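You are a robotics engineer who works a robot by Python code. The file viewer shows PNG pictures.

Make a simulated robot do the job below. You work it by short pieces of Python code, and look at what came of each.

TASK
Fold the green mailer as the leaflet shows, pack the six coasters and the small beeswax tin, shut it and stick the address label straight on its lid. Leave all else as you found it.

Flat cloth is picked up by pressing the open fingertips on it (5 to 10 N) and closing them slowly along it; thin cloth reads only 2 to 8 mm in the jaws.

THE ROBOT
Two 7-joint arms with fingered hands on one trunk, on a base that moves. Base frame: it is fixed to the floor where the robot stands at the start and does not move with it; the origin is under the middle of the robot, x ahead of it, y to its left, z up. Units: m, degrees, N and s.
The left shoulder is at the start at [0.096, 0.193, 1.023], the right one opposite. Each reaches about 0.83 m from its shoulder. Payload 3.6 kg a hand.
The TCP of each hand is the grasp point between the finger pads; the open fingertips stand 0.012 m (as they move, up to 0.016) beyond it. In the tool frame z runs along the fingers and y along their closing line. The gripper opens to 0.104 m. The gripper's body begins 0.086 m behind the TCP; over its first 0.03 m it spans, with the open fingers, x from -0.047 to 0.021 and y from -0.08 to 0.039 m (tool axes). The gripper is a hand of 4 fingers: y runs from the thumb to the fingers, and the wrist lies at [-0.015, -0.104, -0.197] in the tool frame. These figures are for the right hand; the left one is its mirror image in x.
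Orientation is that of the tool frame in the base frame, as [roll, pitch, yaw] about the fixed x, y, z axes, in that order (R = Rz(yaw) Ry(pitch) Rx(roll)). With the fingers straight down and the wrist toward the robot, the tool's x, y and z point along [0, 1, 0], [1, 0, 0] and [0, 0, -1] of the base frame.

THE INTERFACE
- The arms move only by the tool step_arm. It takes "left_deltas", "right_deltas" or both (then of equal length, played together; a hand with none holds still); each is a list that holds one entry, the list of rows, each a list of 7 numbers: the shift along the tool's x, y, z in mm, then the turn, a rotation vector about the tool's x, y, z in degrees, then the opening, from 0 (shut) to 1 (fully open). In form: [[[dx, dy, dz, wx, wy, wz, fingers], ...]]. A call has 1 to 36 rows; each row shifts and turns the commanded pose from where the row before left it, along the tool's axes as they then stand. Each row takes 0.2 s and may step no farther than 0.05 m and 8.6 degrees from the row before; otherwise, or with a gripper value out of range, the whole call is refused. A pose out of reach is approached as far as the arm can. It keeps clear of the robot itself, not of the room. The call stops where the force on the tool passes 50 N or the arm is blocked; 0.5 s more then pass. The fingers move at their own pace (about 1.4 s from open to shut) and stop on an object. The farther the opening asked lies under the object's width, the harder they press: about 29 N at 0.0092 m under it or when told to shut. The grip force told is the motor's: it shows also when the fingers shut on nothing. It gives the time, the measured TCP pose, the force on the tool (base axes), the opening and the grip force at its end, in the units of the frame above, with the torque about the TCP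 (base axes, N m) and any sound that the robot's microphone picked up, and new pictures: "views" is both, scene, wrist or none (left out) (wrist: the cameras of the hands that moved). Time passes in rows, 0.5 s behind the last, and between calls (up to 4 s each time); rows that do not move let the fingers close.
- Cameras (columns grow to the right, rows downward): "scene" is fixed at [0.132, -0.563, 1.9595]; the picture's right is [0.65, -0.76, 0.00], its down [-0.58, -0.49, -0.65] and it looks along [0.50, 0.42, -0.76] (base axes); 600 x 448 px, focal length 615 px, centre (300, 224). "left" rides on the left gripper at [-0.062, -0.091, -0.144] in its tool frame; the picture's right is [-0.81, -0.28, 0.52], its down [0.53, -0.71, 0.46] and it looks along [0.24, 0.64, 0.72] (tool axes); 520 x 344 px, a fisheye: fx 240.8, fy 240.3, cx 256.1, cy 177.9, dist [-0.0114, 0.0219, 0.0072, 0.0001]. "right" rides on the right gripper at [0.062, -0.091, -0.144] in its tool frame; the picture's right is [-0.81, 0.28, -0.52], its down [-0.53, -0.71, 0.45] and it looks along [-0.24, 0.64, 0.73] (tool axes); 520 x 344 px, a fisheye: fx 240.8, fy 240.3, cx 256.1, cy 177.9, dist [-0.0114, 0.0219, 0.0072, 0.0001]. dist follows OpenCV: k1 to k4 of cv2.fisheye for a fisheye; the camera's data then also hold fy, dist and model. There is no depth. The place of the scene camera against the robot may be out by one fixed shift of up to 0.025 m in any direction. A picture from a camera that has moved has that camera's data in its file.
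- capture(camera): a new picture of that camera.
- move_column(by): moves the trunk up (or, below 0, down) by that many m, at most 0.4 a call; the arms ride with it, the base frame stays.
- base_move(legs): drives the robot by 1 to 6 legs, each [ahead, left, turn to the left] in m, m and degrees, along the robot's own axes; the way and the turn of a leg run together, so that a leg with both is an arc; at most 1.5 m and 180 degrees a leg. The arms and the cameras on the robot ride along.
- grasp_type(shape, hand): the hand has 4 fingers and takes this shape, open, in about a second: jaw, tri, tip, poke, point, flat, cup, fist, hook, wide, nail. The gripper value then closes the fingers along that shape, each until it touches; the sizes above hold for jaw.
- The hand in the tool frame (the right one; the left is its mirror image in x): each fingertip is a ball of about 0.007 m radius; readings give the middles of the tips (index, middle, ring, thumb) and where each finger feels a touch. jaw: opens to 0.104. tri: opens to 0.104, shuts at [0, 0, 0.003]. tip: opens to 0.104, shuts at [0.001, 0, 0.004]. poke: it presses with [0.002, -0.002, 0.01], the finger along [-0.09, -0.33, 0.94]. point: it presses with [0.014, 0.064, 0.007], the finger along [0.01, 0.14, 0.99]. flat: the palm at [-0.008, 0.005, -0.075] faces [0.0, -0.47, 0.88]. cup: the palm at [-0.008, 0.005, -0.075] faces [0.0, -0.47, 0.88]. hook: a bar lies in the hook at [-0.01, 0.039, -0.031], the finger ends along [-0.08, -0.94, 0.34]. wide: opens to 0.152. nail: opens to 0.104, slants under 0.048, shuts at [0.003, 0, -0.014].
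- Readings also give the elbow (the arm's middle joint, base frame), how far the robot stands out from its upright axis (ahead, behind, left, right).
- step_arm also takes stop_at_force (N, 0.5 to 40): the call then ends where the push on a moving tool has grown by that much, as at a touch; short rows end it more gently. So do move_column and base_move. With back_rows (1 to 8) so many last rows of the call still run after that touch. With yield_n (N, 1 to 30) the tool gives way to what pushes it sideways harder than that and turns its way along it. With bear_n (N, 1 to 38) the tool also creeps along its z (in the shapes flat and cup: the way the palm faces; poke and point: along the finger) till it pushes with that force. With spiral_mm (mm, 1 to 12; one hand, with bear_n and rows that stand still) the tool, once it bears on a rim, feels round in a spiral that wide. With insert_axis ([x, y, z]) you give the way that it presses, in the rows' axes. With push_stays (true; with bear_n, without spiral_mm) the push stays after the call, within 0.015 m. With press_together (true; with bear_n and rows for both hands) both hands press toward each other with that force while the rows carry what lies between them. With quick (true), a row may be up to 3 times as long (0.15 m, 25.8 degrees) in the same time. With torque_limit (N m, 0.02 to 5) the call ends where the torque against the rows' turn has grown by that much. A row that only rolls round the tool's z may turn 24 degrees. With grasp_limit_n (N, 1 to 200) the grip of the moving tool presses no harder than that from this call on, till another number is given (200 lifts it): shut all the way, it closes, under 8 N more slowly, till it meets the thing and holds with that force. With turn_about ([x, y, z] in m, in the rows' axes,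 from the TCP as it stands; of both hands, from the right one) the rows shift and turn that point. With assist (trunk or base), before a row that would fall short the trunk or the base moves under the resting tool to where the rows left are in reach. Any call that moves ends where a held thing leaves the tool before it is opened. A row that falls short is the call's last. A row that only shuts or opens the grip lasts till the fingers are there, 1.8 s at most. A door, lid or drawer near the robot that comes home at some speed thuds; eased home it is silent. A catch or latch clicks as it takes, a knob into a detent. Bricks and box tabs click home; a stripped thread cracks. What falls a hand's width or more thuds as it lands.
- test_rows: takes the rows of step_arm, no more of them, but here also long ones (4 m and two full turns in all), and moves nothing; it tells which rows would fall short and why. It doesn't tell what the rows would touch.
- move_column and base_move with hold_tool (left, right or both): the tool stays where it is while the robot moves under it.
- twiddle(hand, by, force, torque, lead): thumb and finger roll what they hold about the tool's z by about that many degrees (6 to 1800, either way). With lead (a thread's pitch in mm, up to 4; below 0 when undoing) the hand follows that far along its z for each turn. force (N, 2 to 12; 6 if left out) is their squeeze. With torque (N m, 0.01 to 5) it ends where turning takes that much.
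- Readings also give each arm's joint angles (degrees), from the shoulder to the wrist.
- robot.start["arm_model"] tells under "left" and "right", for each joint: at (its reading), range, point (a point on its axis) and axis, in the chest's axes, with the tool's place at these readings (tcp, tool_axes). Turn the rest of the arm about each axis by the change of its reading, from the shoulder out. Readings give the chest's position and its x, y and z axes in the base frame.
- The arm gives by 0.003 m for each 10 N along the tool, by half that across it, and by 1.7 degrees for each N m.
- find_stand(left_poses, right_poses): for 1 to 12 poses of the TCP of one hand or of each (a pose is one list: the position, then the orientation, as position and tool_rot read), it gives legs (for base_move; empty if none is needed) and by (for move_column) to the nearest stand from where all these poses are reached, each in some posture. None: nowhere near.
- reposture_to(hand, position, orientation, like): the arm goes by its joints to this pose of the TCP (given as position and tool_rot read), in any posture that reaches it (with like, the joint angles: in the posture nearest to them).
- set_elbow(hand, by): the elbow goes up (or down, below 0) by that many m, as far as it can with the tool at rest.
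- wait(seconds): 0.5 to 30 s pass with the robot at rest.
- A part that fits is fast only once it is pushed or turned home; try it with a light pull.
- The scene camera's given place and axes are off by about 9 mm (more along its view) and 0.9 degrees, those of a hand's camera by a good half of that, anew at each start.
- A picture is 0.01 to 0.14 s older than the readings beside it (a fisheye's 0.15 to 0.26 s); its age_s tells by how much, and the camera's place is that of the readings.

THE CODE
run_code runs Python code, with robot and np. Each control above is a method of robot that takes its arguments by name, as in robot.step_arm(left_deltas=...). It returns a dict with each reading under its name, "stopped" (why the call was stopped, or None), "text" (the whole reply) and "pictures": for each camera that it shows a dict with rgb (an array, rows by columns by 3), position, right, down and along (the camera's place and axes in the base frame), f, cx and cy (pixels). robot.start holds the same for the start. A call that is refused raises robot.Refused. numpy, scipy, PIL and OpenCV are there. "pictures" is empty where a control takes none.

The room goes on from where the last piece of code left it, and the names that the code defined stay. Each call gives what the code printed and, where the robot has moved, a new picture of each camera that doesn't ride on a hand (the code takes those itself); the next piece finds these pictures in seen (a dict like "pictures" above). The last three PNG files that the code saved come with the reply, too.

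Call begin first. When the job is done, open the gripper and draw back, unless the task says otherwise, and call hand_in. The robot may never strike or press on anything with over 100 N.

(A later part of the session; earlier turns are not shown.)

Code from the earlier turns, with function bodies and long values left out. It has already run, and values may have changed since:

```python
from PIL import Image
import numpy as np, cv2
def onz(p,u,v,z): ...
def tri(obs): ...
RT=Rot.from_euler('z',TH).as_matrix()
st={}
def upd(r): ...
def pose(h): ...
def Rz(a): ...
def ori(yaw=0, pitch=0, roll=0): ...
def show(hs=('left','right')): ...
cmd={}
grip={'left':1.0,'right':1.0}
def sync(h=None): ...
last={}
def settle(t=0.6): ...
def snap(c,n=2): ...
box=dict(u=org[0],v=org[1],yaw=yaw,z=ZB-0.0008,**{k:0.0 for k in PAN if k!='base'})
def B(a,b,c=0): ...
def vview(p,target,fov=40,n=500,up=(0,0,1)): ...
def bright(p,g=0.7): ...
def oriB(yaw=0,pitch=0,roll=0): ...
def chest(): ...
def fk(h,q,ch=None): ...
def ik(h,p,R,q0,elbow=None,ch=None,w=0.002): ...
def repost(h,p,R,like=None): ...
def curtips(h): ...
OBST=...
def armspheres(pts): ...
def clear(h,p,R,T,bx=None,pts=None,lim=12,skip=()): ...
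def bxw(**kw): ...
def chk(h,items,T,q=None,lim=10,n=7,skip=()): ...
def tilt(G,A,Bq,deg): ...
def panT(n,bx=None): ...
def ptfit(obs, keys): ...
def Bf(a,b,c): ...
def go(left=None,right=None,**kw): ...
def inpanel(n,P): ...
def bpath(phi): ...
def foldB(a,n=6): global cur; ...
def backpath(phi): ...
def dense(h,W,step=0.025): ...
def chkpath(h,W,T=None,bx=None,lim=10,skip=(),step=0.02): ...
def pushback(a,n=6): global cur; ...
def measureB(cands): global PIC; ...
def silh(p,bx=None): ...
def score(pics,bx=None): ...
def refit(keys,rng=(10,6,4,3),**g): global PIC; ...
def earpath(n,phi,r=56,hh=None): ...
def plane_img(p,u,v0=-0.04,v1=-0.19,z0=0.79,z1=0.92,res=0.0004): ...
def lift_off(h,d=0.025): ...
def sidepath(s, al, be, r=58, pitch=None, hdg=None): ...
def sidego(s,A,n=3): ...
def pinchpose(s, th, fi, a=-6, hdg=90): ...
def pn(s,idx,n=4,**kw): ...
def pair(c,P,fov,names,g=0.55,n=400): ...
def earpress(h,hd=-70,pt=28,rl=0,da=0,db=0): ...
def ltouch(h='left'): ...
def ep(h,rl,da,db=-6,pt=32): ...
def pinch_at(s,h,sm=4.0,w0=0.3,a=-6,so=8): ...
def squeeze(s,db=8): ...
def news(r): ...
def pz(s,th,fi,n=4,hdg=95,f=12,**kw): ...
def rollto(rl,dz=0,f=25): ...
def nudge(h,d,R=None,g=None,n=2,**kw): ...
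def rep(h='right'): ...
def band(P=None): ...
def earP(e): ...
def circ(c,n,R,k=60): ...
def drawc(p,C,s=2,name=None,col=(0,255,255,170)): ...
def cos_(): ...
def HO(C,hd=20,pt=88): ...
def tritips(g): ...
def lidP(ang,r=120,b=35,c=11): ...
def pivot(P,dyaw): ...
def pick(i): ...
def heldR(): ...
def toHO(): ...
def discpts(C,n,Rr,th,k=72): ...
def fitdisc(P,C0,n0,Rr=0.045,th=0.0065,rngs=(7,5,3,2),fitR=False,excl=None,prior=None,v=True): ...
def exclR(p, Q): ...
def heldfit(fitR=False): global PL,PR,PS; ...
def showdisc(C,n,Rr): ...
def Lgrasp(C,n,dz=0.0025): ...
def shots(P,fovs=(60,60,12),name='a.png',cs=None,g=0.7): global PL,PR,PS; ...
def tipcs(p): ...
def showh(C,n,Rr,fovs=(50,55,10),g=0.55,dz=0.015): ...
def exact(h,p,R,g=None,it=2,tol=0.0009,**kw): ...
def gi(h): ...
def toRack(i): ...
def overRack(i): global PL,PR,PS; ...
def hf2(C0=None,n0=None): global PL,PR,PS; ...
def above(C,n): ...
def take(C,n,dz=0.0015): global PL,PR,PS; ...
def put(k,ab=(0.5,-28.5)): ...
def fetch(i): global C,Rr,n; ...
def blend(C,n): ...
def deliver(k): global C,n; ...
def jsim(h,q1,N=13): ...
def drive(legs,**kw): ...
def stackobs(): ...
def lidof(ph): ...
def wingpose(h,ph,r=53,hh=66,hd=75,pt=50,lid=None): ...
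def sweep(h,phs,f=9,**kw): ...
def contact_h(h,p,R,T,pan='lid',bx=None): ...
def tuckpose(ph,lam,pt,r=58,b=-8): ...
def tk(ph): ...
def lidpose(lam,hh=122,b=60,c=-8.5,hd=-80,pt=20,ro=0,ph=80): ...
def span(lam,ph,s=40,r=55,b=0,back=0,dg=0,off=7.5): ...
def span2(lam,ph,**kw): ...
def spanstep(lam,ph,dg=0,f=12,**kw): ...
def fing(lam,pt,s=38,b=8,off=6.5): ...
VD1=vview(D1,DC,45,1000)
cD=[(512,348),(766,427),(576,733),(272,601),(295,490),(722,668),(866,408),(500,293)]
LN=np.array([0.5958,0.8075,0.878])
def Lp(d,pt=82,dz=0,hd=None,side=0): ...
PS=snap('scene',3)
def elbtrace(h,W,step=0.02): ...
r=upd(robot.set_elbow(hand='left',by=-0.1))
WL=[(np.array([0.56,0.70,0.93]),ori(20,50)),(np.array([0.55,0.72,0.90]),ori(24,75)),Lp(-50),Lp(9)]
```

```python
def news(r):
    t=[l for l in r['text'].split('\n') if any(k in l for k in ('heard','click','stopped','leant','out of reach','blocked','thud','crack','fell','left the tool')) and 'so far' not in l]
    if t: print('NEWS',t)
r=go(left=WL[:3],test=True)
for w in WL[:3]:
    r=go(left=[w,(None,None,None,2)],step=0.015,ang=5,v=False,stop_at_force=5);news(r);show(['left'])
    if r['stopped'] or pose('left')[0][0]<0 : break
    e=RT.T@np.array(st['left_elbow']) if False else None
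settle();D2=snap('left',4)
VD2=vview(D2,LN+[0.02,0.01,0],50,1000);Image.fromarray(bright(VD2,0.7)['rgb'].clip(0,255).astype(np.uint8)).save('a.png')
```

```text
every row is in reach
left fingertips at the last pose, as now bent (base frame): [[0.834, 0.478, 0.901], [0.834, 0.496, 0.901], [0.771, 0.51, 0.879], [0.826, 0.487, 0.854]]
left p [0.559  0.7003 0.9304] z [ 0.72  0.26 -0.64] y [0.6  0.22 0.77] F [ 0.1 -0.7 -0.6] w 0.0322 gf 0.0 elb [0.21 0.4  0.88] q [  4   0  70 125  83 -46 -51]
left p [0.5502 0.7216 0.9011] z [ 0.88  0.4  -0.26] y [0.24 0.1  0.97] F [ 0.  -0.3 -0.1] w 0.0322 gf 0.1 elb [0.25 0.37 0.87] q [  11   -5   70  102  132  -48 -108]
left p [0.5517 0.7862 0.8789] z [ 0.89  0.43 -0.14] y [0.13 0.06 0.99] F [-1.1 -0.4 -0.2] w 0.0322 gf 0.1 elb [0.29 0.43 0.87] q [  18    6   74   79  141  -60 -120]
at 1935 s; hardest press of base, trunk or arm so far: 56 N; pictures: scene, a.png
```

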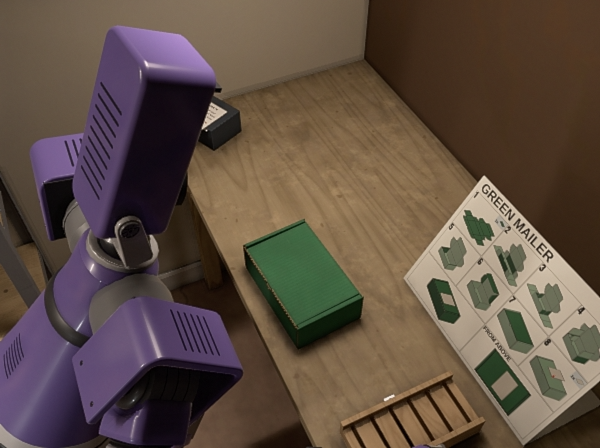

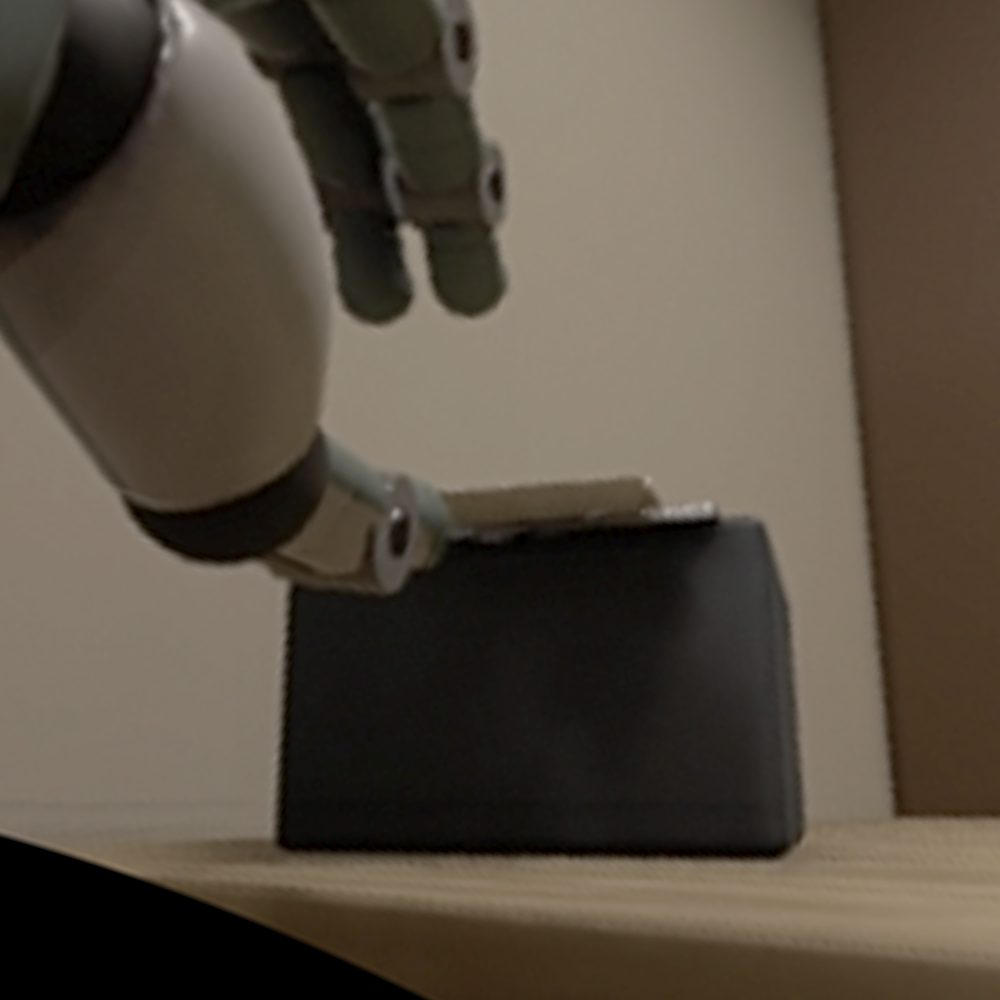

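```python
x,e=tri([(VD1,576,733),(VD2,646,476)]);print(x.round(4),np.round(e,4))
x2,e=tri([(VD1,722,668),(VD2,760,519)]);print(x2.round(4),np.round(e,4))
x3,e=tri([(VD1,676,676),(VD2,718,510)]);print('bar',x3.round(4),np.round(e,4))
for z in (x[2]-0.002,x[2],x[2]+0.002):
    Q=np.array([onz(VD1,*c,z) for c in cD[:4]]);d=(Q[0]+Q[1]-Q[2]-Q[3])/2
    print(round(z,4),'w',np.linalg.norm(Q[0]-Q[1]).round(4),np.linalg.norm(Q[2]-Q[3]).round(4),'l',np.linalg.norm(Q[0]-Q[3]).round(4),np.linalg.norm(Q[1]-Q[2]).round(4),'hd %.1f'%np.degrees(np.arctan2(d[1],d[0])),((Q[2]+Q[3])/2).round(4))
Q=np.array([onz(VD1,*c,x[2]) for c in cD[:4]]);LN=(Q[2]+Q[3])/2;d=(Q[0]+Q[1]-Q[2]-Q[3])/2;LH=np.degrees(np.arctan2(d[1],d[0]))
print((x2-LN)@Rz(LH)*1000,(x3-LN)@Rz(LH)*1000)
```

```text
[0.6156 0.7774 0.8756] [0.0002 0.0002]
[0.6536 0.7736 0.8731] [0.0006 0.0006]
bar [0.6433 0.7777 0.8739] [0.0002 0.0002]
0.8736 w 0.0774 0.0773 l 0.1155 0.1157 hd 25.5 [0.5999 0.8136 0.8736]
0.8756 w 0.0766 0.0766 l 0.1144 0.1146 hd 25.5 [0.5991 0.8122 0.8756]
0.8776 w 0.0758 0.0758 l 0.1132 0.1134 hd 25.5 [0.5982 0.8107 0.8776]
[ 32.6241 -58.2327  -2.4774] [ 25.1018 -50.1394  -1.6856]
at 1935 s; hardest press of base, trunk or arm so far: 56 N; pictures: none, as the robot has not moved
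```

```python
LN=np.array([0.5993,0.8126,0.875]);LH=25.5
WL=[Lp(-30,88),Lp(7,88)]
elbtrace('left',WL,0.01)
print(exact('left',*Lp(-30,88),g=0.25,step=0.01,ang=4)[1])
r=go(left=[Lp(7,88),(None,None,None,2)],step=0.005,v=False,stop_at_force=2.5);news(r);print((pose('left')[0]-LN)@Rz(LH)*1000,r.get('left_touch'));show(['left'])
settle();D3=snap('left',3)
def labrect(Nn,R3): return np.array([Nn+R3@np.array([x,y,0])/1000 for x,y in ((0,38.5),(115,38.5),(115,-38.5),(0,-38.5),(0,38.5))])
def dens(P,n=20): return np.vstack([np.linspace(a,b,n) for a,b in zip(P[:-1],P[1:])])
drawc(vview(bright(D3,0.7),LN+[0.01,0.005,0],50,500),[dens(labrect(LN,Rz(LH)))]+tipcs(D3)[:3],2).save('a.png')
```

```text
0 [0.558 0.79  0.877] e 0 [  20    7   74   76  142  -62 -122] elb [0.3  0.44 0.87] [(30, 'disp', 'indextip'), (30, 'disp', 'middletip'), (32, 'disp', 'thumbtip')]
2 [0.572 0.8   0.875] e 0 [  24   11   74   67  143  -68 -126] elb [0.32 0.46 0.87] [(14, 'disp', 'thumbtip'), (15, 'disp', 'indextip'), (16, 'disp', 'middletip')]
4 [0.589 0.808 0.875] e 0 [  26   13   73   64  143  -68 -127] elb [0.33 0.47 0.87] [(-4, 'disp', 'thumbtip'), (5, 'disp', 'indextip'), (5, 'disp', 'middletip')]
6 [0.606 0.816 0.875] e 0 [  29   15   72   61  142  -68 -128] elb [0.35 0.48 0.88] [(-10, 'disp', 'thumb'), (-8, 'disp', 'thumbtip'), (5, 'disp', 'indextip')]
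[1.2379 0.3605 0.4   ]
[ 8.1791 -0.1516  0.    ] None
left p [0.6067 0.816  0.875 ] z [ 0.9   0.43 -0.03] y [0.04 0.01 1.  ] F [-0.1 -0.4  0. ] w 0.0266 gf 0.1 elb [0.35 0.48 0.88] q [  29   16   73   60  141  -69 -128]
at 1941 s; hardest press of base, trunk or arm so far: 56 N; pictures: scene, a.png
```

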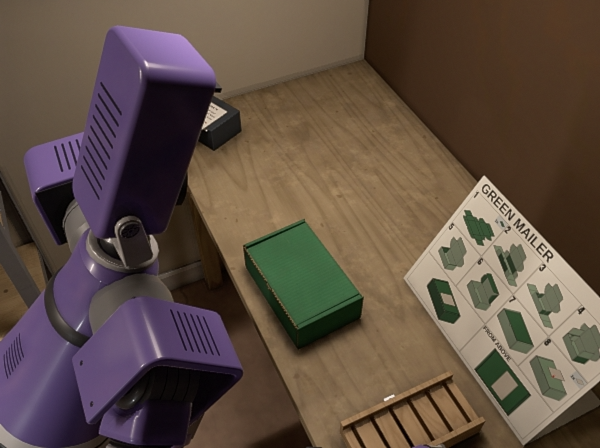

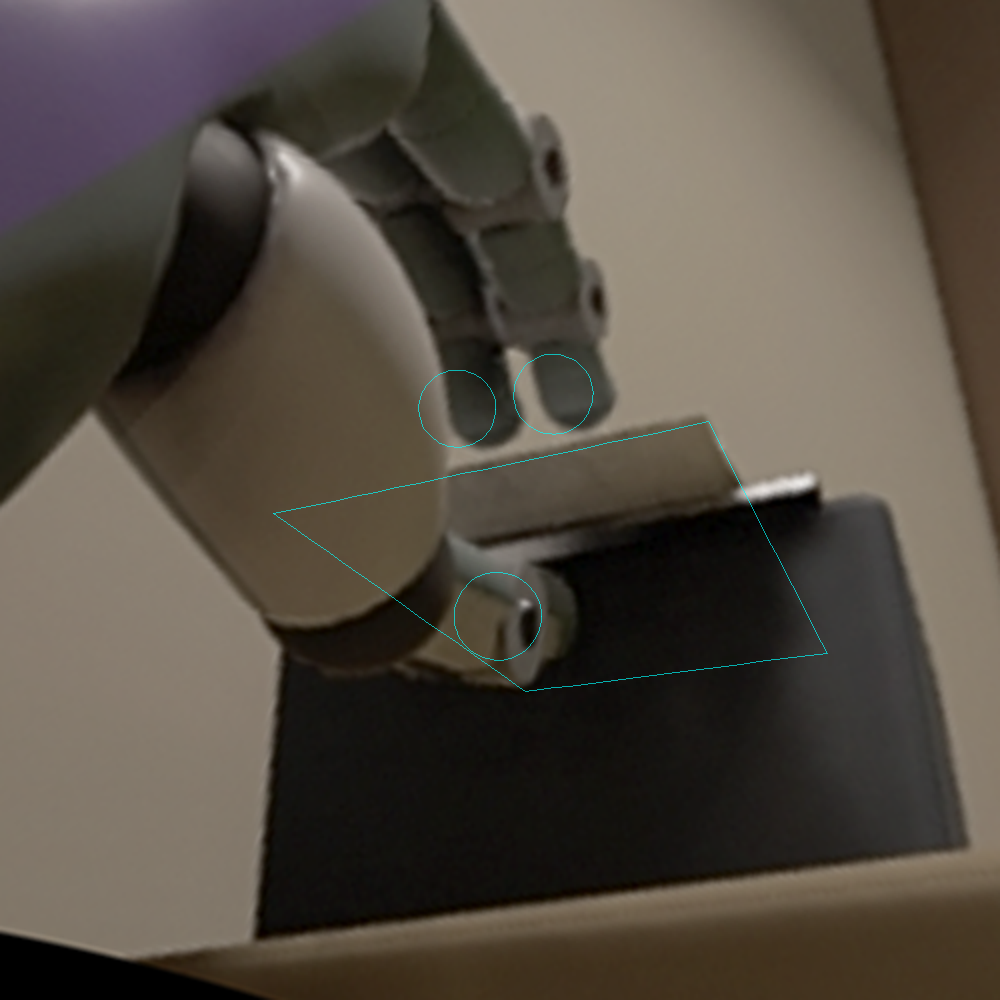

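```python
r=go(left=[(None,None,0.12,2),(None,None,None,2)],v=False,grasp_limit_n=12);news(r);gi('left')
r=go(left=[(None,None,0.0,3),(None,None,None,4)],v=False,grasp_limit_n=12);news(r);gi('left');print(st['left_ft_torque'])
settle();D3=snap('left',3)
drawc(vview(bright(D3,0.7),LN+[0.01,0.005,0],50,500),[dens(labrect(LN,Rz(LH)))]+tipcs(D3)[:3],2).save('a.png')
```

```text
left w 12.7 gf 0.1 F [-0.3  0.5 -0.1] [[-9.7, 12.8, 3.8], [9.5, 13.7, 2.7], [0.1, -14.3, 2.7]] None
left w 4.7 gf 12.0 F [-0.4 -0.4  0.8] [[-9.3, 7.3, 2.9], [8.3, 7.7, 1.8], [-0.9, -3.9, 1.1]] [[-0.0088, 0.0022, 0.0028], [0.009, 0.0026, 0.0023], None, [-0.0011, 0.0011, 0.0013]]
[-0.02, 0.01, 0.05]
at 1946 s; hardest press of base, trunk or arm so far: 56 N; pictures: scene, a.png
```

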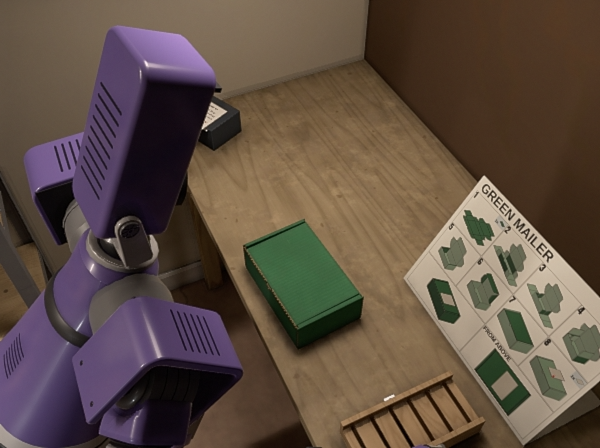

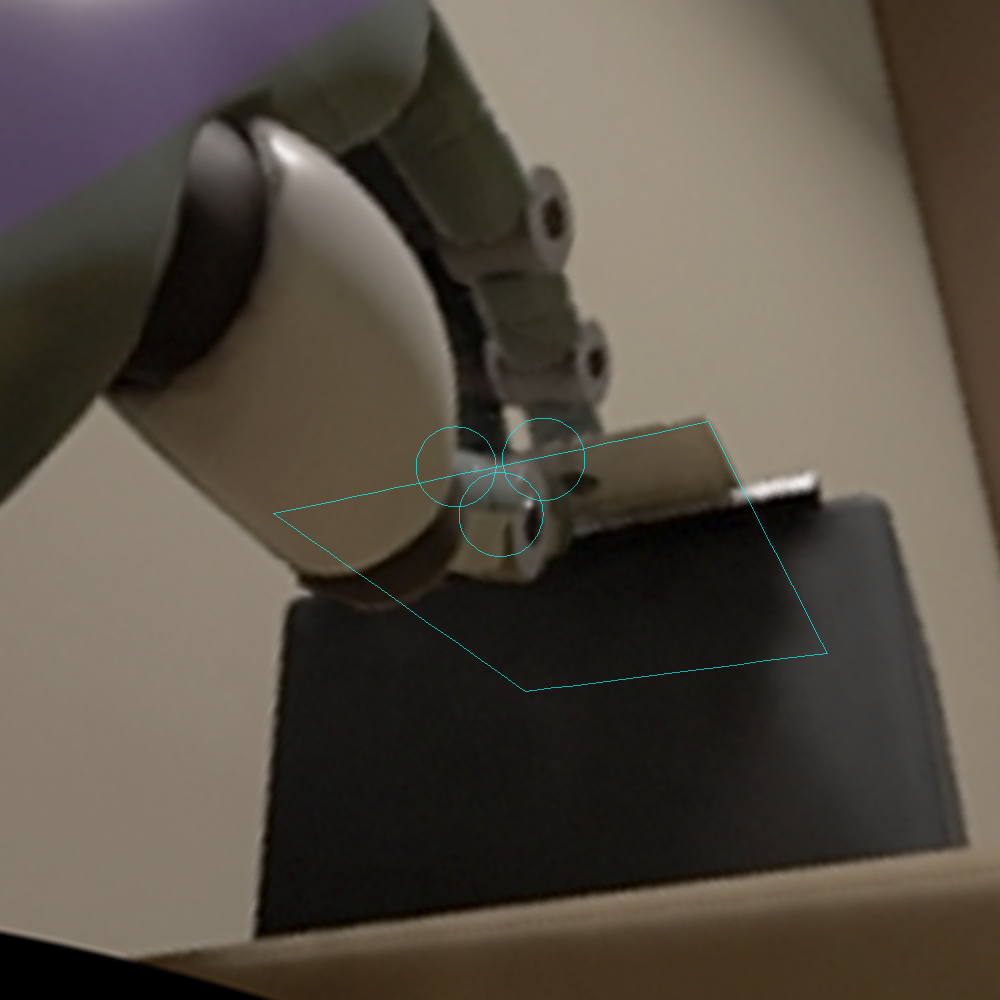

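```python
def labshot(name='a.png',fov=60):
    global D3
    settle();D3=snap('left',3);p,R=pose('left')
    drawc(vview(bright(D3,0.7),p+R[:,2]*0.04,fov,500),[],2).save(name)
for dz in (3,7):
    r=go(left=[Lp(7,88,dz),(None,None,None,3)],step=0.002,v=False,stop_at_force=4);news(r);gi('left');print(st['left_ft_torque'])
labshot()
```

```text
left w 4.7 gf 11.6 F [ 0.2 -0.7  0.3] [[-7.7, 6.4, 3.1], [8.3, 7.7, 1.8], [-0.9, -3.9, 1.1]] [[-0.0078, 0.002, 0.0028], [0.0093, 0.0027, 0.0024], None, [-0.0006, 0.0009, 0.0008]]
[-0.01, -0.02, -0.02]
left w 4.7 gf 12.4 F [-0.4  0.4 -0.2] [[-7.7, 6.4, 3.1], [8.3, 7.7, 1.8], [-0.4, -4.3, 1.2]] [[-0.0078, 0.0026, 0.0037], [0.0091, 0.0016, 0.0016], None, [-0.0012, 0.0005, 0.0002]]
[0.02, -0.01, 0.0]
at 1949 s; hardest press of base, trunk or arm so far: 56 N; pictures: scene, a.png
```

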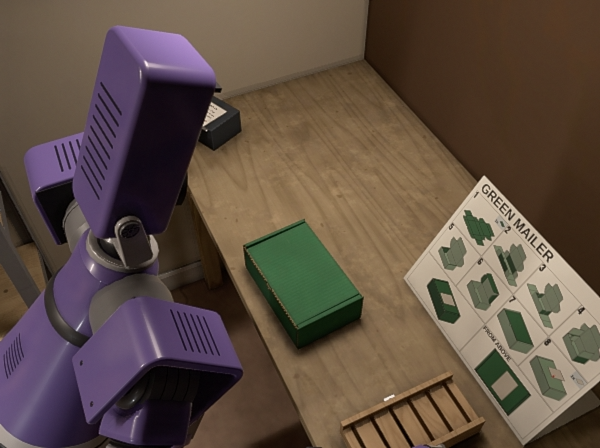

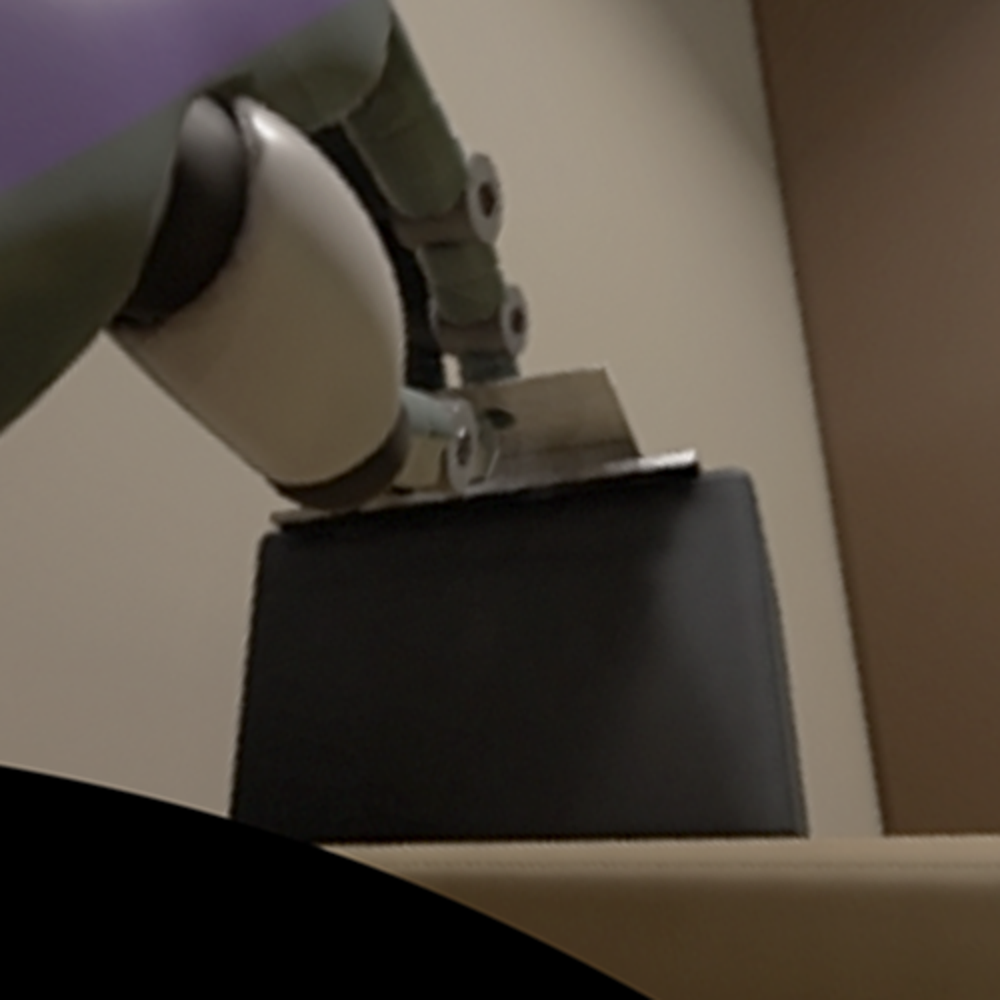

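```python
for d,dz in ((7.5,13),(8,20),(8,28)):
    r=go(left=[Lp(d,88,dz),(None,None,None,3)],step=0.003,v=False,stop_at_force=4);news(r);gi('left')
    if r['stopped']: break
labshot()
```

```text
left w 4.7 gf 11.9 F [ 0.4 -0.5 -0.9] [[-7.7, 6.9, 3.0], [8.3, 7.7, 1.8], [-0.4, -4.3, 1.2]] [[-0.0085, 0.0029, 0.003], [0.009, 0.0024, 0.0015], None, [0.0002, 0.0006, 0.0024]]
left w 4.7 gf 11.7 F [ 0.1 -0.3 -0.4] [[-7.7, 6.9, 3.0], [8.3, 7.7, 1.8], [-0.4, -4.3, 1.2]] [[-0.0083, 0.0021, 0.0031], [0.0093, 0.0023, 0.0025], None, [-0.0002, 0.0012, 0.0019]]
left w 4.7 gf 11.8 F [-0.2  0.5 -0.2] [[-7.7, 6.9, 3.0], [8.3, 7.7, 1.8], [-0.4, -4.3, 1.2]] [[-0.0071, 0.0024, 0.0029], [0.0092, 0.0023, 0.0021], None, [0.0, 0.0008, 0.0023]]
at 1954 s; hardest press of base, trunk or arm so far: 56 N; pictures: scene, a.png
```

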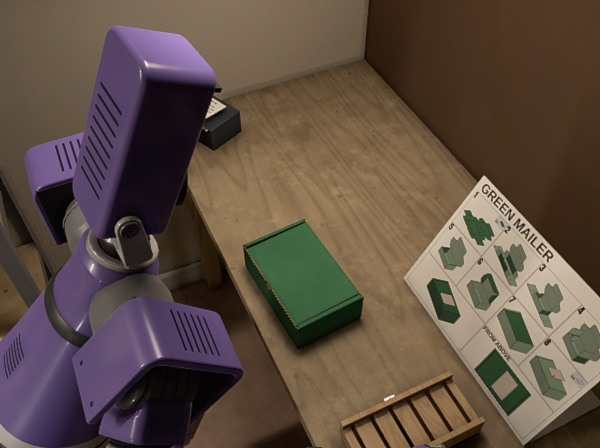

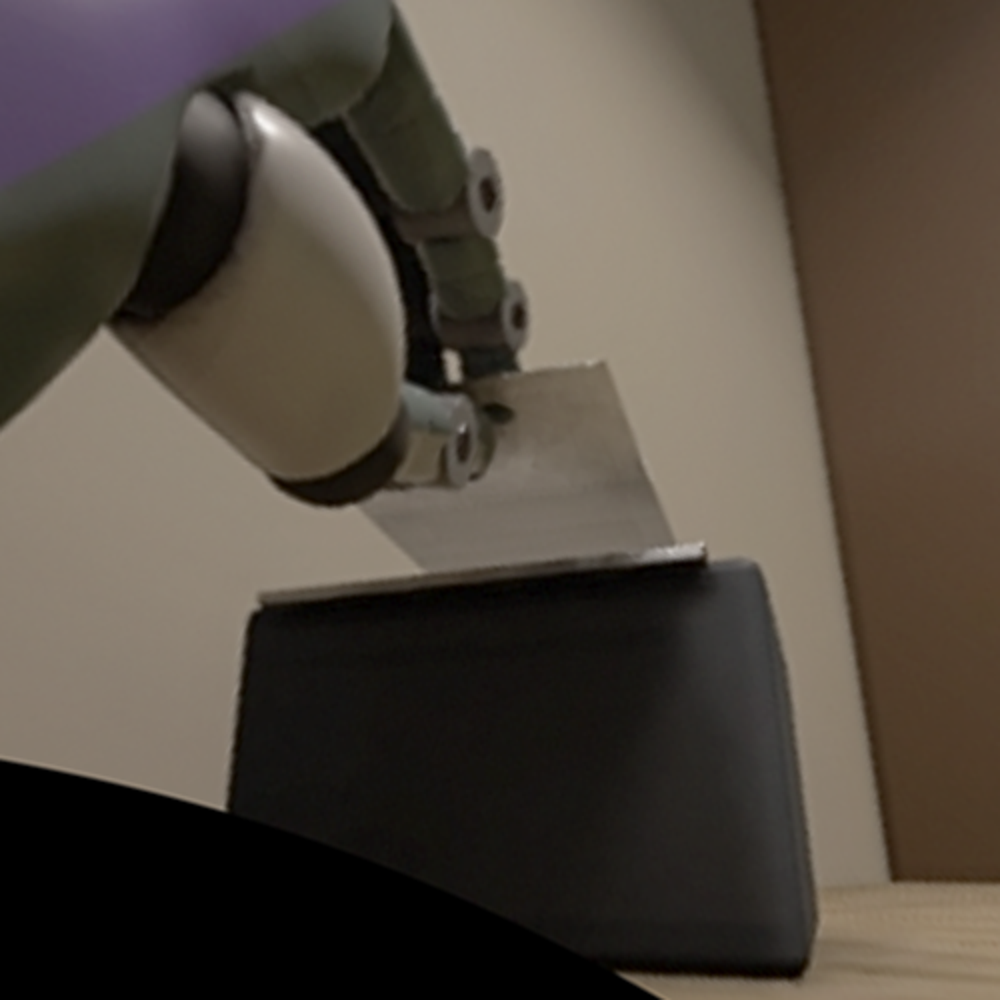

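```python
for d,dz in ((9,40),(10,55),(10,75)):
    r=go(left=[Lp(d,88,dz),(None,None,None,3)],step=0.004,v=False,stop_at_force=3);news(r);gi('left')
    if r['stopped']: break
labshot(fov=70);show(['left'])
```

```text
left w 4.7 gf 12.3 F [-0.1 -0.1  0. ] [[-7.7, 6.9, 3.0], [8.3, 7.7, 1.8], [-0.4, -4.3, 1.2]] [[-0.0087, 0.0017, 0.0022], [0.0095, 0.0023, 0.0021], None, [-0.0002, 0.0009, 0.0021]]
left w 4.7 gf 12.5 F [0.3 0.3 0. ] [[-7.7, 6.9, 3.0], [8.3, 7.7, 1.8], [-0.4, -4.3, 1.2]] [[-0.0075, 0.0023, 0.0018], [0.0094, 0.0014, 0.0017], None, [0.0002, 0.0011, 0.0018]]
left w 4.5 gf 12.1 F [-0.1 -0.7  0.5] [[-7.7, 6.9, 3.0], [9.4, 7.1, 1.8], [-0.4, -4.3, 1.2]] [[-0.0079, 0.0017, 0.0033], [0.0079, 0.0012, 0.0022], None, [0.0004, 0.0013, 0.0026]]
left p [0.6074 0.8166 0.9509] z [ 0.9   0.42 -0.03] y [0.04 0.01 1.  ] F [ 0.  -0.3  0.3] w 0.0039 gf 12.2 elb [0.33 0.47 0.88] q [  26   13   71   80  139  -55 -118]
at 1959 s; hardest press of base, trunk or arm so far: 56 N; pictures: scene, a.png
```

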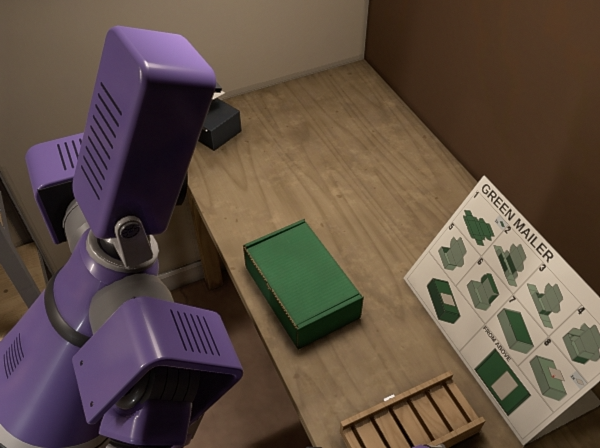

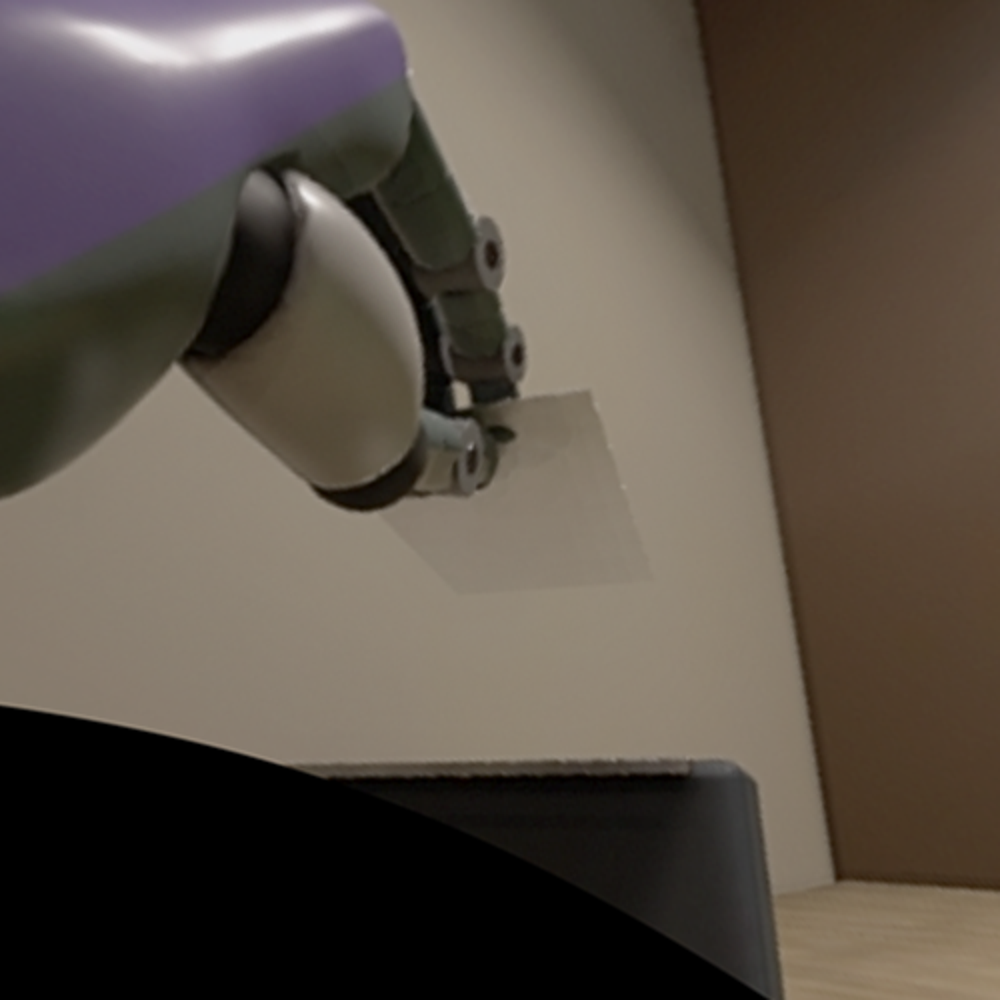

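```python
WL=[(np.array([0.63,0.72,0.97]),ori(20,88)),(np.array([0.67,0.60,0.97]),ori(10,88))]
elbtrace('left',WL,0.025);r=go(left=WL,test=True)
for w in WL:
    r=go(left=[w,(None,None,None,2)],step=0.015,ang=4,v=False);news(r);show(['left'])
gi('left');print(st['stands out'])
```

```text
0 [0.613 0.798 0.954] e 0 [  25   10   70   84  139  -53 -116] elb [0.33 0.46 0.87] [(34, 'disp', 'thumb'), (37, 'disp', 'thumbtip')]
2 [0.621 0.759 0.962] e 0 [  23    5   68   93  137  -51 -114] elb [0.32 0.43 0.86] []
4 [0.63 0.72 0.97] e 0 [  22    1   65  100  136  -49 -113] elb [0.31 0.4  0.86] []
6 [0.643 0.68  0.97 ] e 0 [  21   -3   62  104  135  -49 -113] elb [0.31 0.38 0.86] []
8 [0.657 0.64  0.97 ] e 0 [  20   -6   58  108  133  -49 -112] elb [0.31 0.36 0.86] []
10 [0.67 0.6  0.97] e 0 [  19  -10   54  111  132  -49 -113] elb [0.3  0.34 0.86] []
every row is in reach
left fingertips at the last pose, as now bent (base frame): [[0.858, 0.258, 0.975], [0.863, 0.275, 0.976], [0.801, 0.308, 0.968], [0.858, 0.267, 0.965]]
left p [0.6286 0.719  0.9696] z [ 0.94  0.34 -0.03] y [0.03 0.   1.  ] F [-0.4 -0.3 -0.7] w 0.0039 gf 12.5 elb [0.31 0.4  0.86] q [  22    1   65   99  136  -50 -113]
left p [0.6711 0.5993 0.9678] z [ 0.98  0.17 -0.04] y [0.04 0.   1.  ] F [-0.2  0.5 -0.9] w 0.0039 gf 12.1 elb [0.26 0.38 0.87] q [  10   -1   44  110  150  -41 -128]
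left w 3.9 gf 12.1 F [-0.2  0.6 -0.9] [[-8.6, 5.4, 2.5], [9.4, 7.0, 1.4], [-0.4, -4.3, 1.2]] [[-0.0073, 0.0014, 0.0021], [0.0084, 0.0021, 0.0018], None, [-0.0001, 0.0011, 0.0017]]
[0.445, 0.26, 0.458, 0.518]
at 1964 s; hardest press of base, trunk or arm so far: 56 N; pictures: scene
```

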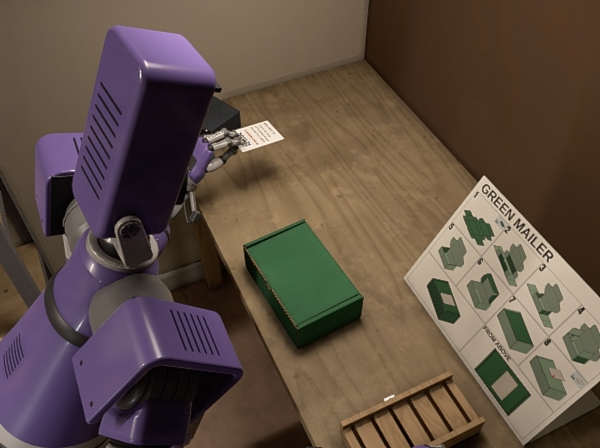

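```python
drive([[-0.14,-0.05,0]])
pP,RP=B(-50,-20,108),oriB(0,88)
for q0 in (np.array(st['left_joint angles']),np.array([10,10,-20,100,0,45,0.]),np.array([20,10,-50,100,-110,-55,120.]),np.array([10,30,-30,100,30,50,-10.])):
    q,e,pts=ik('left',pP,RP,q0,w=0.02);print(q.round(),round(e,1),pts[3].round(2),pts[0].round(2))
WL=[(np.array([0.58,0.42,0.98]),ori(8,88)),(B(-70,-20,170),oriB(0,88)),(pP,RP)]
elbtrace('left',WL,0.025);r=go(left=WL,test=True)
```

```text
[0.1197 0.1323] [0.1638, 0.0707, -24.0] [0.445, 0.26, 0.459, 0.518]
left p [0.5268 0.5502 0.9692] z [ 0.98  0.17 -0.04] y [0.04 0.   1.  ] F [-0.3 -1.  -1.3] w 0.0039 gf 12.3 elb [0.11 0.33 0.87] q [  10   -1   44  110  150  -41 -128]
right p [ 0.5191 -0.2785  0.972 ] z [ 0.43 -0.   -0.9 ] y [ 0.9  -0.    0.43] F [-0.1 -0.2  0.2] w 0.0535 gf 0.1 elb [ 0.06 -0.31  1.03] q [-20  48  54 135  58 -46  13]
[  13.  -20.    6.   99.  152.  -43. -169.] 13.1 [0.15 0.22 0.88] [0.19 0.26 1.17]
[ 14. -10.  -7.  97.   2.  42. -16.] 0.0 [0.14 0.27 0.87] [0.19 0.26 1.17]
[  29.   22.  -44.   97. -120.  -62.  123.] 0.0 [0.21 0.42 0.88] [0.19 0.26 1.17]
[ 17.   4. -20.  97.  29.  46. -37.] 0.0 [0.16 0.33 0.86] [0.19 0.26 1.17]
0 [0.536 0.528 0.971] e 0 [  10   -4   41  113  149  -40 -129] elb [0.11 0.32 0.87] []
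2 [0.553 0.485 0.975] e 0 [  11   -8   36  116  145  -37 -131] elb [0.12 0.3  0.87] []
4 [0.571 0.442 0.978] e 0 [  11  -12   30  118  142  -35 -135] elb [0.13 0.27 0.87] []
6 [0.583 0.397 0.979] e 0 [  11  -17   25  119  139  -35 -138] elb [0.13 0.24 0.88] []
8 [0.59  0.35  0.977] e 0 [  10  -20   18  119  141  -34 -147] elb [0.12 0.22 0.88] []
10 [0.597 0.304 0.974] e 0 [   8  -20    9  117  148  -33 -160] elb [0.12 0.22 0.89] []
12 [0.604 0.257 0.972] e 4 [   8  -20    2  115  153  -32 -169] elb [0.12 0.22 0.89] []
14 [0.614 0.234 0.95 ] e 11 [   9  -20    1  109  152  -35 -169] elb [0.13 0.22 0.89] [(31, 'F', 'thumb'), (31, 'lid', 'thumb'), (31, 'tuck', 'thumb')]
16 [0.627 0.236 0.909] e 13 [  13  -20    6   99  152  -43 -169] elb [0.15 0.22 0.88] [(-11, 'lid', 'thumb'), (-9, 'tuck', 'thumb'), (-6, 'F', 'thumb')]
left hand would fall short: row 5, 6, 7, 8, 9, 10, 11, 12, 13, 14, 15 (row 5: the arm would meet the robot's body; short by 0.017 m and 0.0 degrees; another posture of the arm reaches the last pose; with assist the robot looks for a place from which the rows are in reach)
left fingertips at the last pose, as now bent (base frame): [[0.669, -0.054, 0.915], [0.674, -0.038, 0.916], [0.615, 0.0, 0.907], [0.669, -0.046, 0.905]]
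at 1966 s; hardest press of base, trunk or arm so far: 56 N; pictures: scene
```

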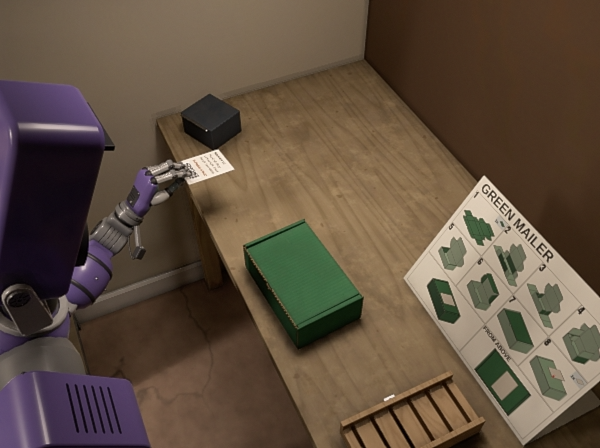

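```python
def jsim2(h,q0,q1,N=9):
    for t in np.linspace(0,1,N):
        a,A,pts=fk(h,q0+(q1-q0)*t,chest());c=clear(h,a,A,curtips(h),box,pts,70)
        print('%.2f'%t,a.round(2),'label end',(a+A[:,2]*0.11).round(2),'up %.2f'%A[2,1],'elb',pts[3].round(2),c[:2])
pF,RF=np.array([0.54,0.48,1.03]),ori(12,80)
qa,e,_=ik('left',pF,RF,np.array(st['left_joint angles']),w=0.02);print(qa.round(),e)
qb,e,_=ik('left',pF,RF,np.array([10,5,15,115,-30,25,30.]),w=0.02);print(qb.round(),e)
jsim2('left',qa,qb);r=go(left=[(pF,RF)],test=True)
```

```text
[   1.    2.   29.  135.  145.  -10. -127.] 0.014600314097237709
[ -0.   4.  28. 135. -21.   8.  40.] 0.007652879995197288
0.00 [0.54 0.48 1.03] label end [0.65 0.5  1.01] up 0.98 elb [0.07 0.35 0.88] []
0.12 [0.54 0.48 1.02] label end [0.65 0.5  0.99] up 0.97 elb [0.07 0.35 0.88] []
0.25 [0.54 0.49 1.01] label end [0.65 0.51 0.98] up 0.96 elb [0.07 0.35 0.88] []
0.38 [0.54 0.5  1.  ] label end [0.65 0.53 0.97] up 0.95 elb [0.07 0.35 0.89] []
0.50 [0.54 0.5  1.01] label end [0.64 0.54 0.97] up 0.96 elb [0.07 0.35 0.89] []
0.62 [0.54 0.51 1.01] label end [0.64 0.54 0.98] up 0.97 elb [0.07 0.35 0.89] []
0.75 [0.54 0.5  1.02] label end [0.64 0.54 1.  ] up 0.98 elb [0.07 0.35 0.89] []
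0.88 [0.54 0.49 1.03] label end [0.64 0.52 1.01] up 0.98 elb [0.07 0.36 0.89] []
1.00 [0.54 0.48 1.03] label end [0.65 0.5  1.01] up 0.98 elb [0.07 0.36 0.89] []
every row is in reach
left fingertips at the last pose, as now bent (base frame): [[0.692, 0.205, 1.035], [0.695, 0.221, 1.037], [0.633, 0.252, 1.037], [0.691, 0.213, 1.026]]
at 1966 s; hardest press of base, trunk or arm so far: 56 N; pictures: scene
```

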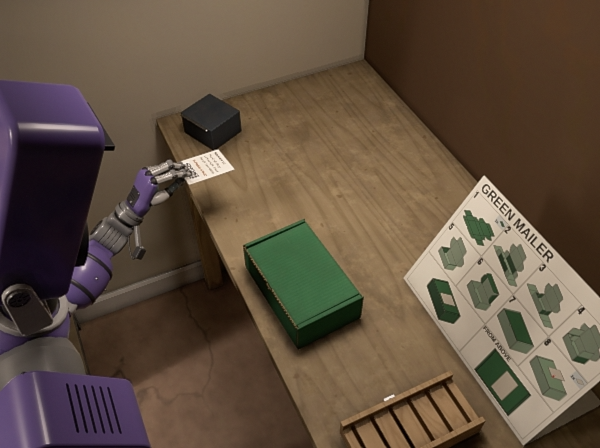

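```python
r=go(left=[(pF,RF),(None,None,None,2)],step=0.015,ang=4,v=False);news(r);show(['left'])
qa=np.array(st['left_joint angles']);qb,e,_=ik('left',pF,RF,np.array([qa[0],qa[1],qa[2],qa[3],-21,8,40.]),w=0.05);print(qb.round(),e)
if abs(qa[5])<20:
    repost('left',pF,RF,like=qb);news(last['r']);grip['left']=0.0
    r=go(left=[(None,None,None,2)],v=False);gi('left')
WL=[(np.array([0.59,0.38,1.0]),ori(8,85)),(B(-55,-20,165),oriB(0,85)),(B(-50,-20,108),oriB(0,80))]
elbtrace('left',WL,0.025);r=go(left=WL,test=True)
```

```text
left p [0.5405 0.4812 1.0291] z [ 0.96  0.2  -0.17] y [0.16 0.04 0.99] F [-0.1  0.5  0.3] w 0.0045 gf 12.0 elb [0.07 0.34 0.88] q [   1    1   30  135  140  -11 -122]
[ -0.   4.  28. 135. -21.   8.  40.] 0.004645948016342077
Traceback (most recent call last):
  File "code304", line 4, in <module>
    repost('left',pF,RF,like=qb);news(last['r']);grip['left']=0.0
    ~~~~~~^^^^^^^^^^^^^^^^^^^^^^
  File "code40", line 28, in repost
    r=upd(robot.reposture_to(hand=h,position=[float(x) for x in pb],orientation=[float(x) for x in e],**kw));last['r']=r;settle();sync(h);show([h])
          ~~~~~~~~~~~~~~~~~~^^^^^^^^^^^^^^^^^^^^^^^^^^^^^^^^^^^^^^^^^^^^^^^^^^^^^^^^^^^^^^^^^^^^^^^^^^^^^^^
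Refused: it found no way there; nothing moved
at 1968 s; hardest press of base, trunk or arm so far: 56 N; pictures: scene
```

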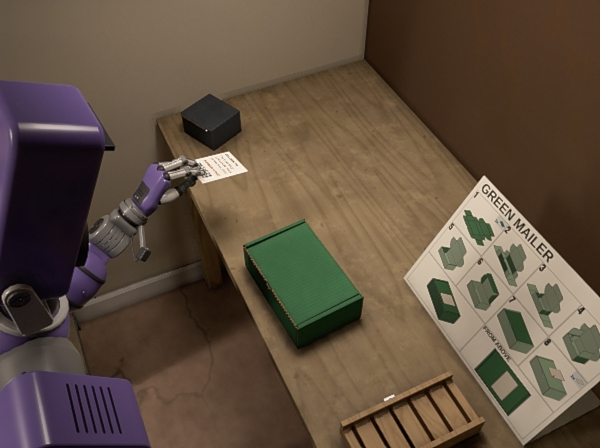

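```python
qa=np.array(st['left_joint angles']);sync('left')
def fkW(qs):
    ch=chest();a0,A0,_=fk('left',qa,ch);p,R=cmd['left']
    return [(fk('left',q,ch)[0]+(p-a0),fk('left',q,ch)[1]@A0.T@R) for q in qs]
qs=[np.r_[qa[:5],x,qa[6]] for x in np.linspace(qa[5],12,6)[1:]]+[np.r_[qa[:4],qa[4]-d,12,qa[6]+d] for d in np.linspace(0,140,15)[1:]]
W=fkW(qs)
for p,R in W[::2]: print(p.round(2),(p+R[:,2]*0.11).round(2),'up %.2f'%R[2,1])
r=go(left=W,test=True)
```

```text
[0.54 0.5  1.02] [0.64 0.52 1.  ] up 0.98
[0.54 0.53 1.  ] [0.63 0.56 0.97] up 0.95
[0.53 0.55 0.98] [0.62 0.6  0.94] up 0.91
[0.52 0.56 0.99] [0.61 0.61 0.96] up 0.93
[0.52 0.56 1.01] [0.61 0.61 0.98] up 0.95
[0.52 0.55 1.03] [0.61 0.61 1.  ] up 0.97
[0.52 0.54 1.04] [0.61 0.59 1.02] up 0.98
[0.52 0.53 1.05] [0.62 0.58 1.04] up 0.99
[0.52 0.52 1.05] [0.63 0.55 1.04] up 1.00
[0.53 0.5  1.05] [0.63 0.53 1.04] up 1.00
left hand would fall short: row 8 (row 8: the arm would meet the robot's body; short by 0.004 m and 1.0 degrees; another posture of the arm reaches the last pose; with assist the robot looks for a place from which the rows are in reach)
left fingertips at the last pose, as now bent (base frame): [[0.69, 0.228, 1.057], [0.692, 0.246, 1.056], [0.627, 0.269, 1.051], [0.689, 0.236, 1.046]]
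at 1968 s; hardest press of base, trunk or arm so far: 56 N; pictures: scene
```

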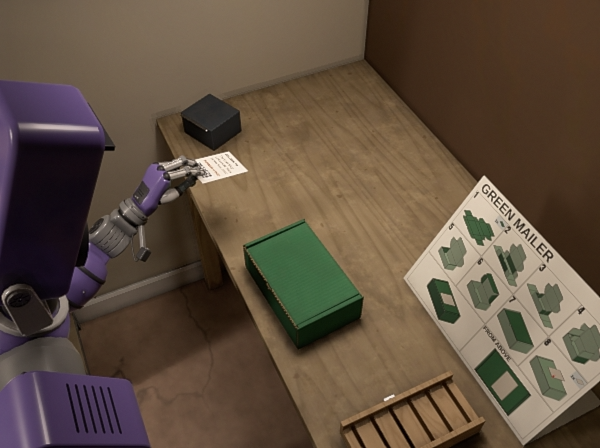

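```python
r=upd(robot.set_elbow(hand='left',by=0.03));news(r);settle();sync('left');show(['left'])
qa=np.array(st['left_joint angles']);p,R=pose('left')
for d in (-180,180):
    qb,e,_=ik('left',p,R,np.array([*qa[:4],qa[4]+d,-qa[5],qa[6]-d]),w=0.05);print(qb.round(),round(e,1))
```

```text
NEWS ['left hand out of reach, approached as far as the arm can: row 1']
left p [0.5404 0.4813 1.0291] z [ 0.97  0.2  -0.17] y [0.16 0.03 0.99] F [-0.4 -0.7 -1.4] w 0.0045 gf 11.6 elb [0.07 0.34 0.88] q [   1    1   30  135  140  -11 -122]
[  1.   1.  30. 135. -40.  11.  58.] 0.0
[  -0.    4.   28.  135.  161.   -9. -141.] 0.2
at 1969 s; hardest press of base, trunk or arm so far: 56 N; pictures: scene
```

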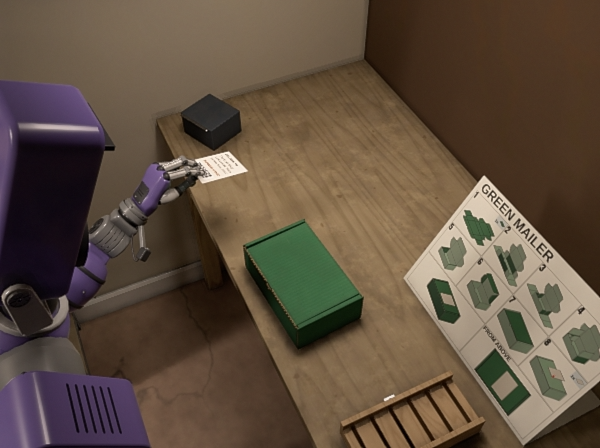

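```python
for pF,RF in ((np.array([0.63,0.52,1.03]),ori(15,75)),(np.array([0.66,0.50,1.05]),ori(15,78)),(np.array([0.66,0.55,1.05]),ori(20,78))):
    q=np.array(st['left_joint angles'])
    for k,p,R,_ in dense('left',[(pF,RF)],0.01): q,e,pts=ik('left',p,R,q,w=0.02)
    print(q.round(),pts[3].round(2));r=go(left=[(pF,RF)],test=True)
```

```text
[  15.   18.   22.  124.  141.    7. -120.] [0.15 0.43 0.88]
every row is in reach
left fingertips at the last pose, as now bent (base frame): [[0.791, 0.203, 1.036], [0.793, 0.221, 1.036], [0.729, 0.247, 1.044], [0.788, 0.212, 1.025]]
[  22.   15.   18.  121.  138.    8. -123.] [0.19 0.41 0.87]
every row is in reach
left fingertips at the last pose, as now bent (base frame): [[0.81, 0.173, 1.056], [0.812, 0.19, 1.056], [0.748, 0.216, 1.06], [0.807, 0.181, 1.045]]
[  24.   16.   22.  117.  138.    7. -123.] [0.2  0.42 0.87]
every row is in reach
left fingertips at the last pose, as now bent (base frame): [[0.831, 0.219, 1.056], [0.832, 0.237, 1.056], [0.765, 0.256, 1.06], [0.828, 0.227, 1.045]]
at 1969 s; hardest press of base, trunk or arm so far: 56 N; pictures: scene
```

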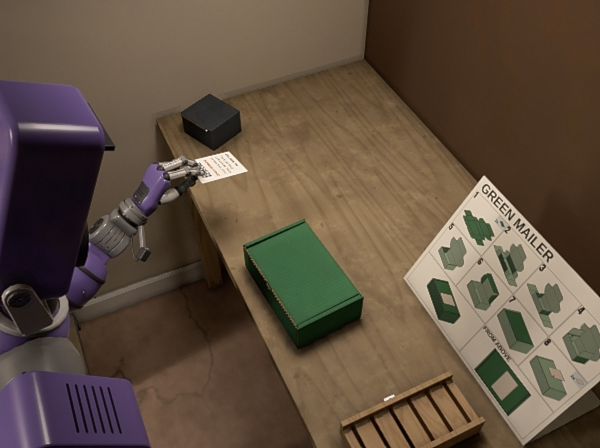

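```python
pF,RF=np.array([0.66,0.50,1.055]),ori(17,76)
r=go(left=[(pF,RF),(None,None,None,2)],step=0.012,ang=3,v=False);news(r);show(['left'])
WL=[(np.array([0.66,0.40,1.04]),ori(18,78)),(np.array([0.63,0.30,1.0]),ori(12,82)),(B(-55,-20,165),oriB(0,82)),(B(-50,-20,108),oriB(0,80))]
elbtrace('left',WL,0.02);r=go(left=WL,test=True,step=0.015)
```

```text
left p [0.6601 0.4995 1.0567] z [ 0.93  0.29 -0.25] y [0.24 0.07 0.97] F [ 0.  -0.5 -0.7] w 0.0045 gf 11.7 elb [0.18 0.44 0.88] q [  22   21   14  124  136   18 -119]
0 [0.66  0.483 1.052] e 0 [  22   17   13  124  133   16 -120] elb [0.19 0.42 0.87] []
2 [0.66  0.45  1.047] e 0 [  22   10   10  126  128   15 -122] elb [0.19 0.38 0.86] []
4 [0.66  0.417 1.042] e 0 [  23    2    7  126  121   12 -124] elb [0.19 0.34 0.86] []
6 [0.655 0.383 1.033] e 0 [  21  -10    9  125  114    3 -126] elb [0.18 0.27 0.86] []
8 [0.645 0.35  1.02 ] e 0 [  18  -20   10  125  126   -8 -143] elb [0.17 0.22 0.88] []
10 [0.635 0.317 1.007] e 1 [  14  -20    5  123  151  -12 -169] elb [0.15 0.22 0.88] []
12 [0.628 0.284 0.992] e 5 [  11  -20    2  121  151  -17 -169] elb [0.14 0.22 0.88] []
14 [0.624 0.251 0.974] e 6 [  10  -20   -1  118  150  -21 -169] elb [0.13 0.22 0.89] []
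16 [0.624 0.235 0.947] e 8 [   9  -20   -1  113  151  -25 -169] elb [0.12 0.22 0.89] [(29, 'lid', 'thumb'), (29, 'tuck', 'thumb'), (30, 'F', 'thumb')]
18 [0.627 0.236 0.909] e 9 [  10  -20    2  106  151  -30 -169] elb [0.13 0.22 0.88] [(-8, 'lid', 'thumb'), (-8, 'tuck', 'thumb'), (-7, 'F', 'thumb')]
every row is in reach
left fingertips at the last pose, as now bent (base frame): [[0.669, -0.055, 0.915], [0.674, -0.039, 0.916], [0.615, -0.002, 0.918], [0.668, -0.047, 0.905]]
at 1972 s; hardest press of base, trunk or arm so far: 56 N; pictures: scene
```

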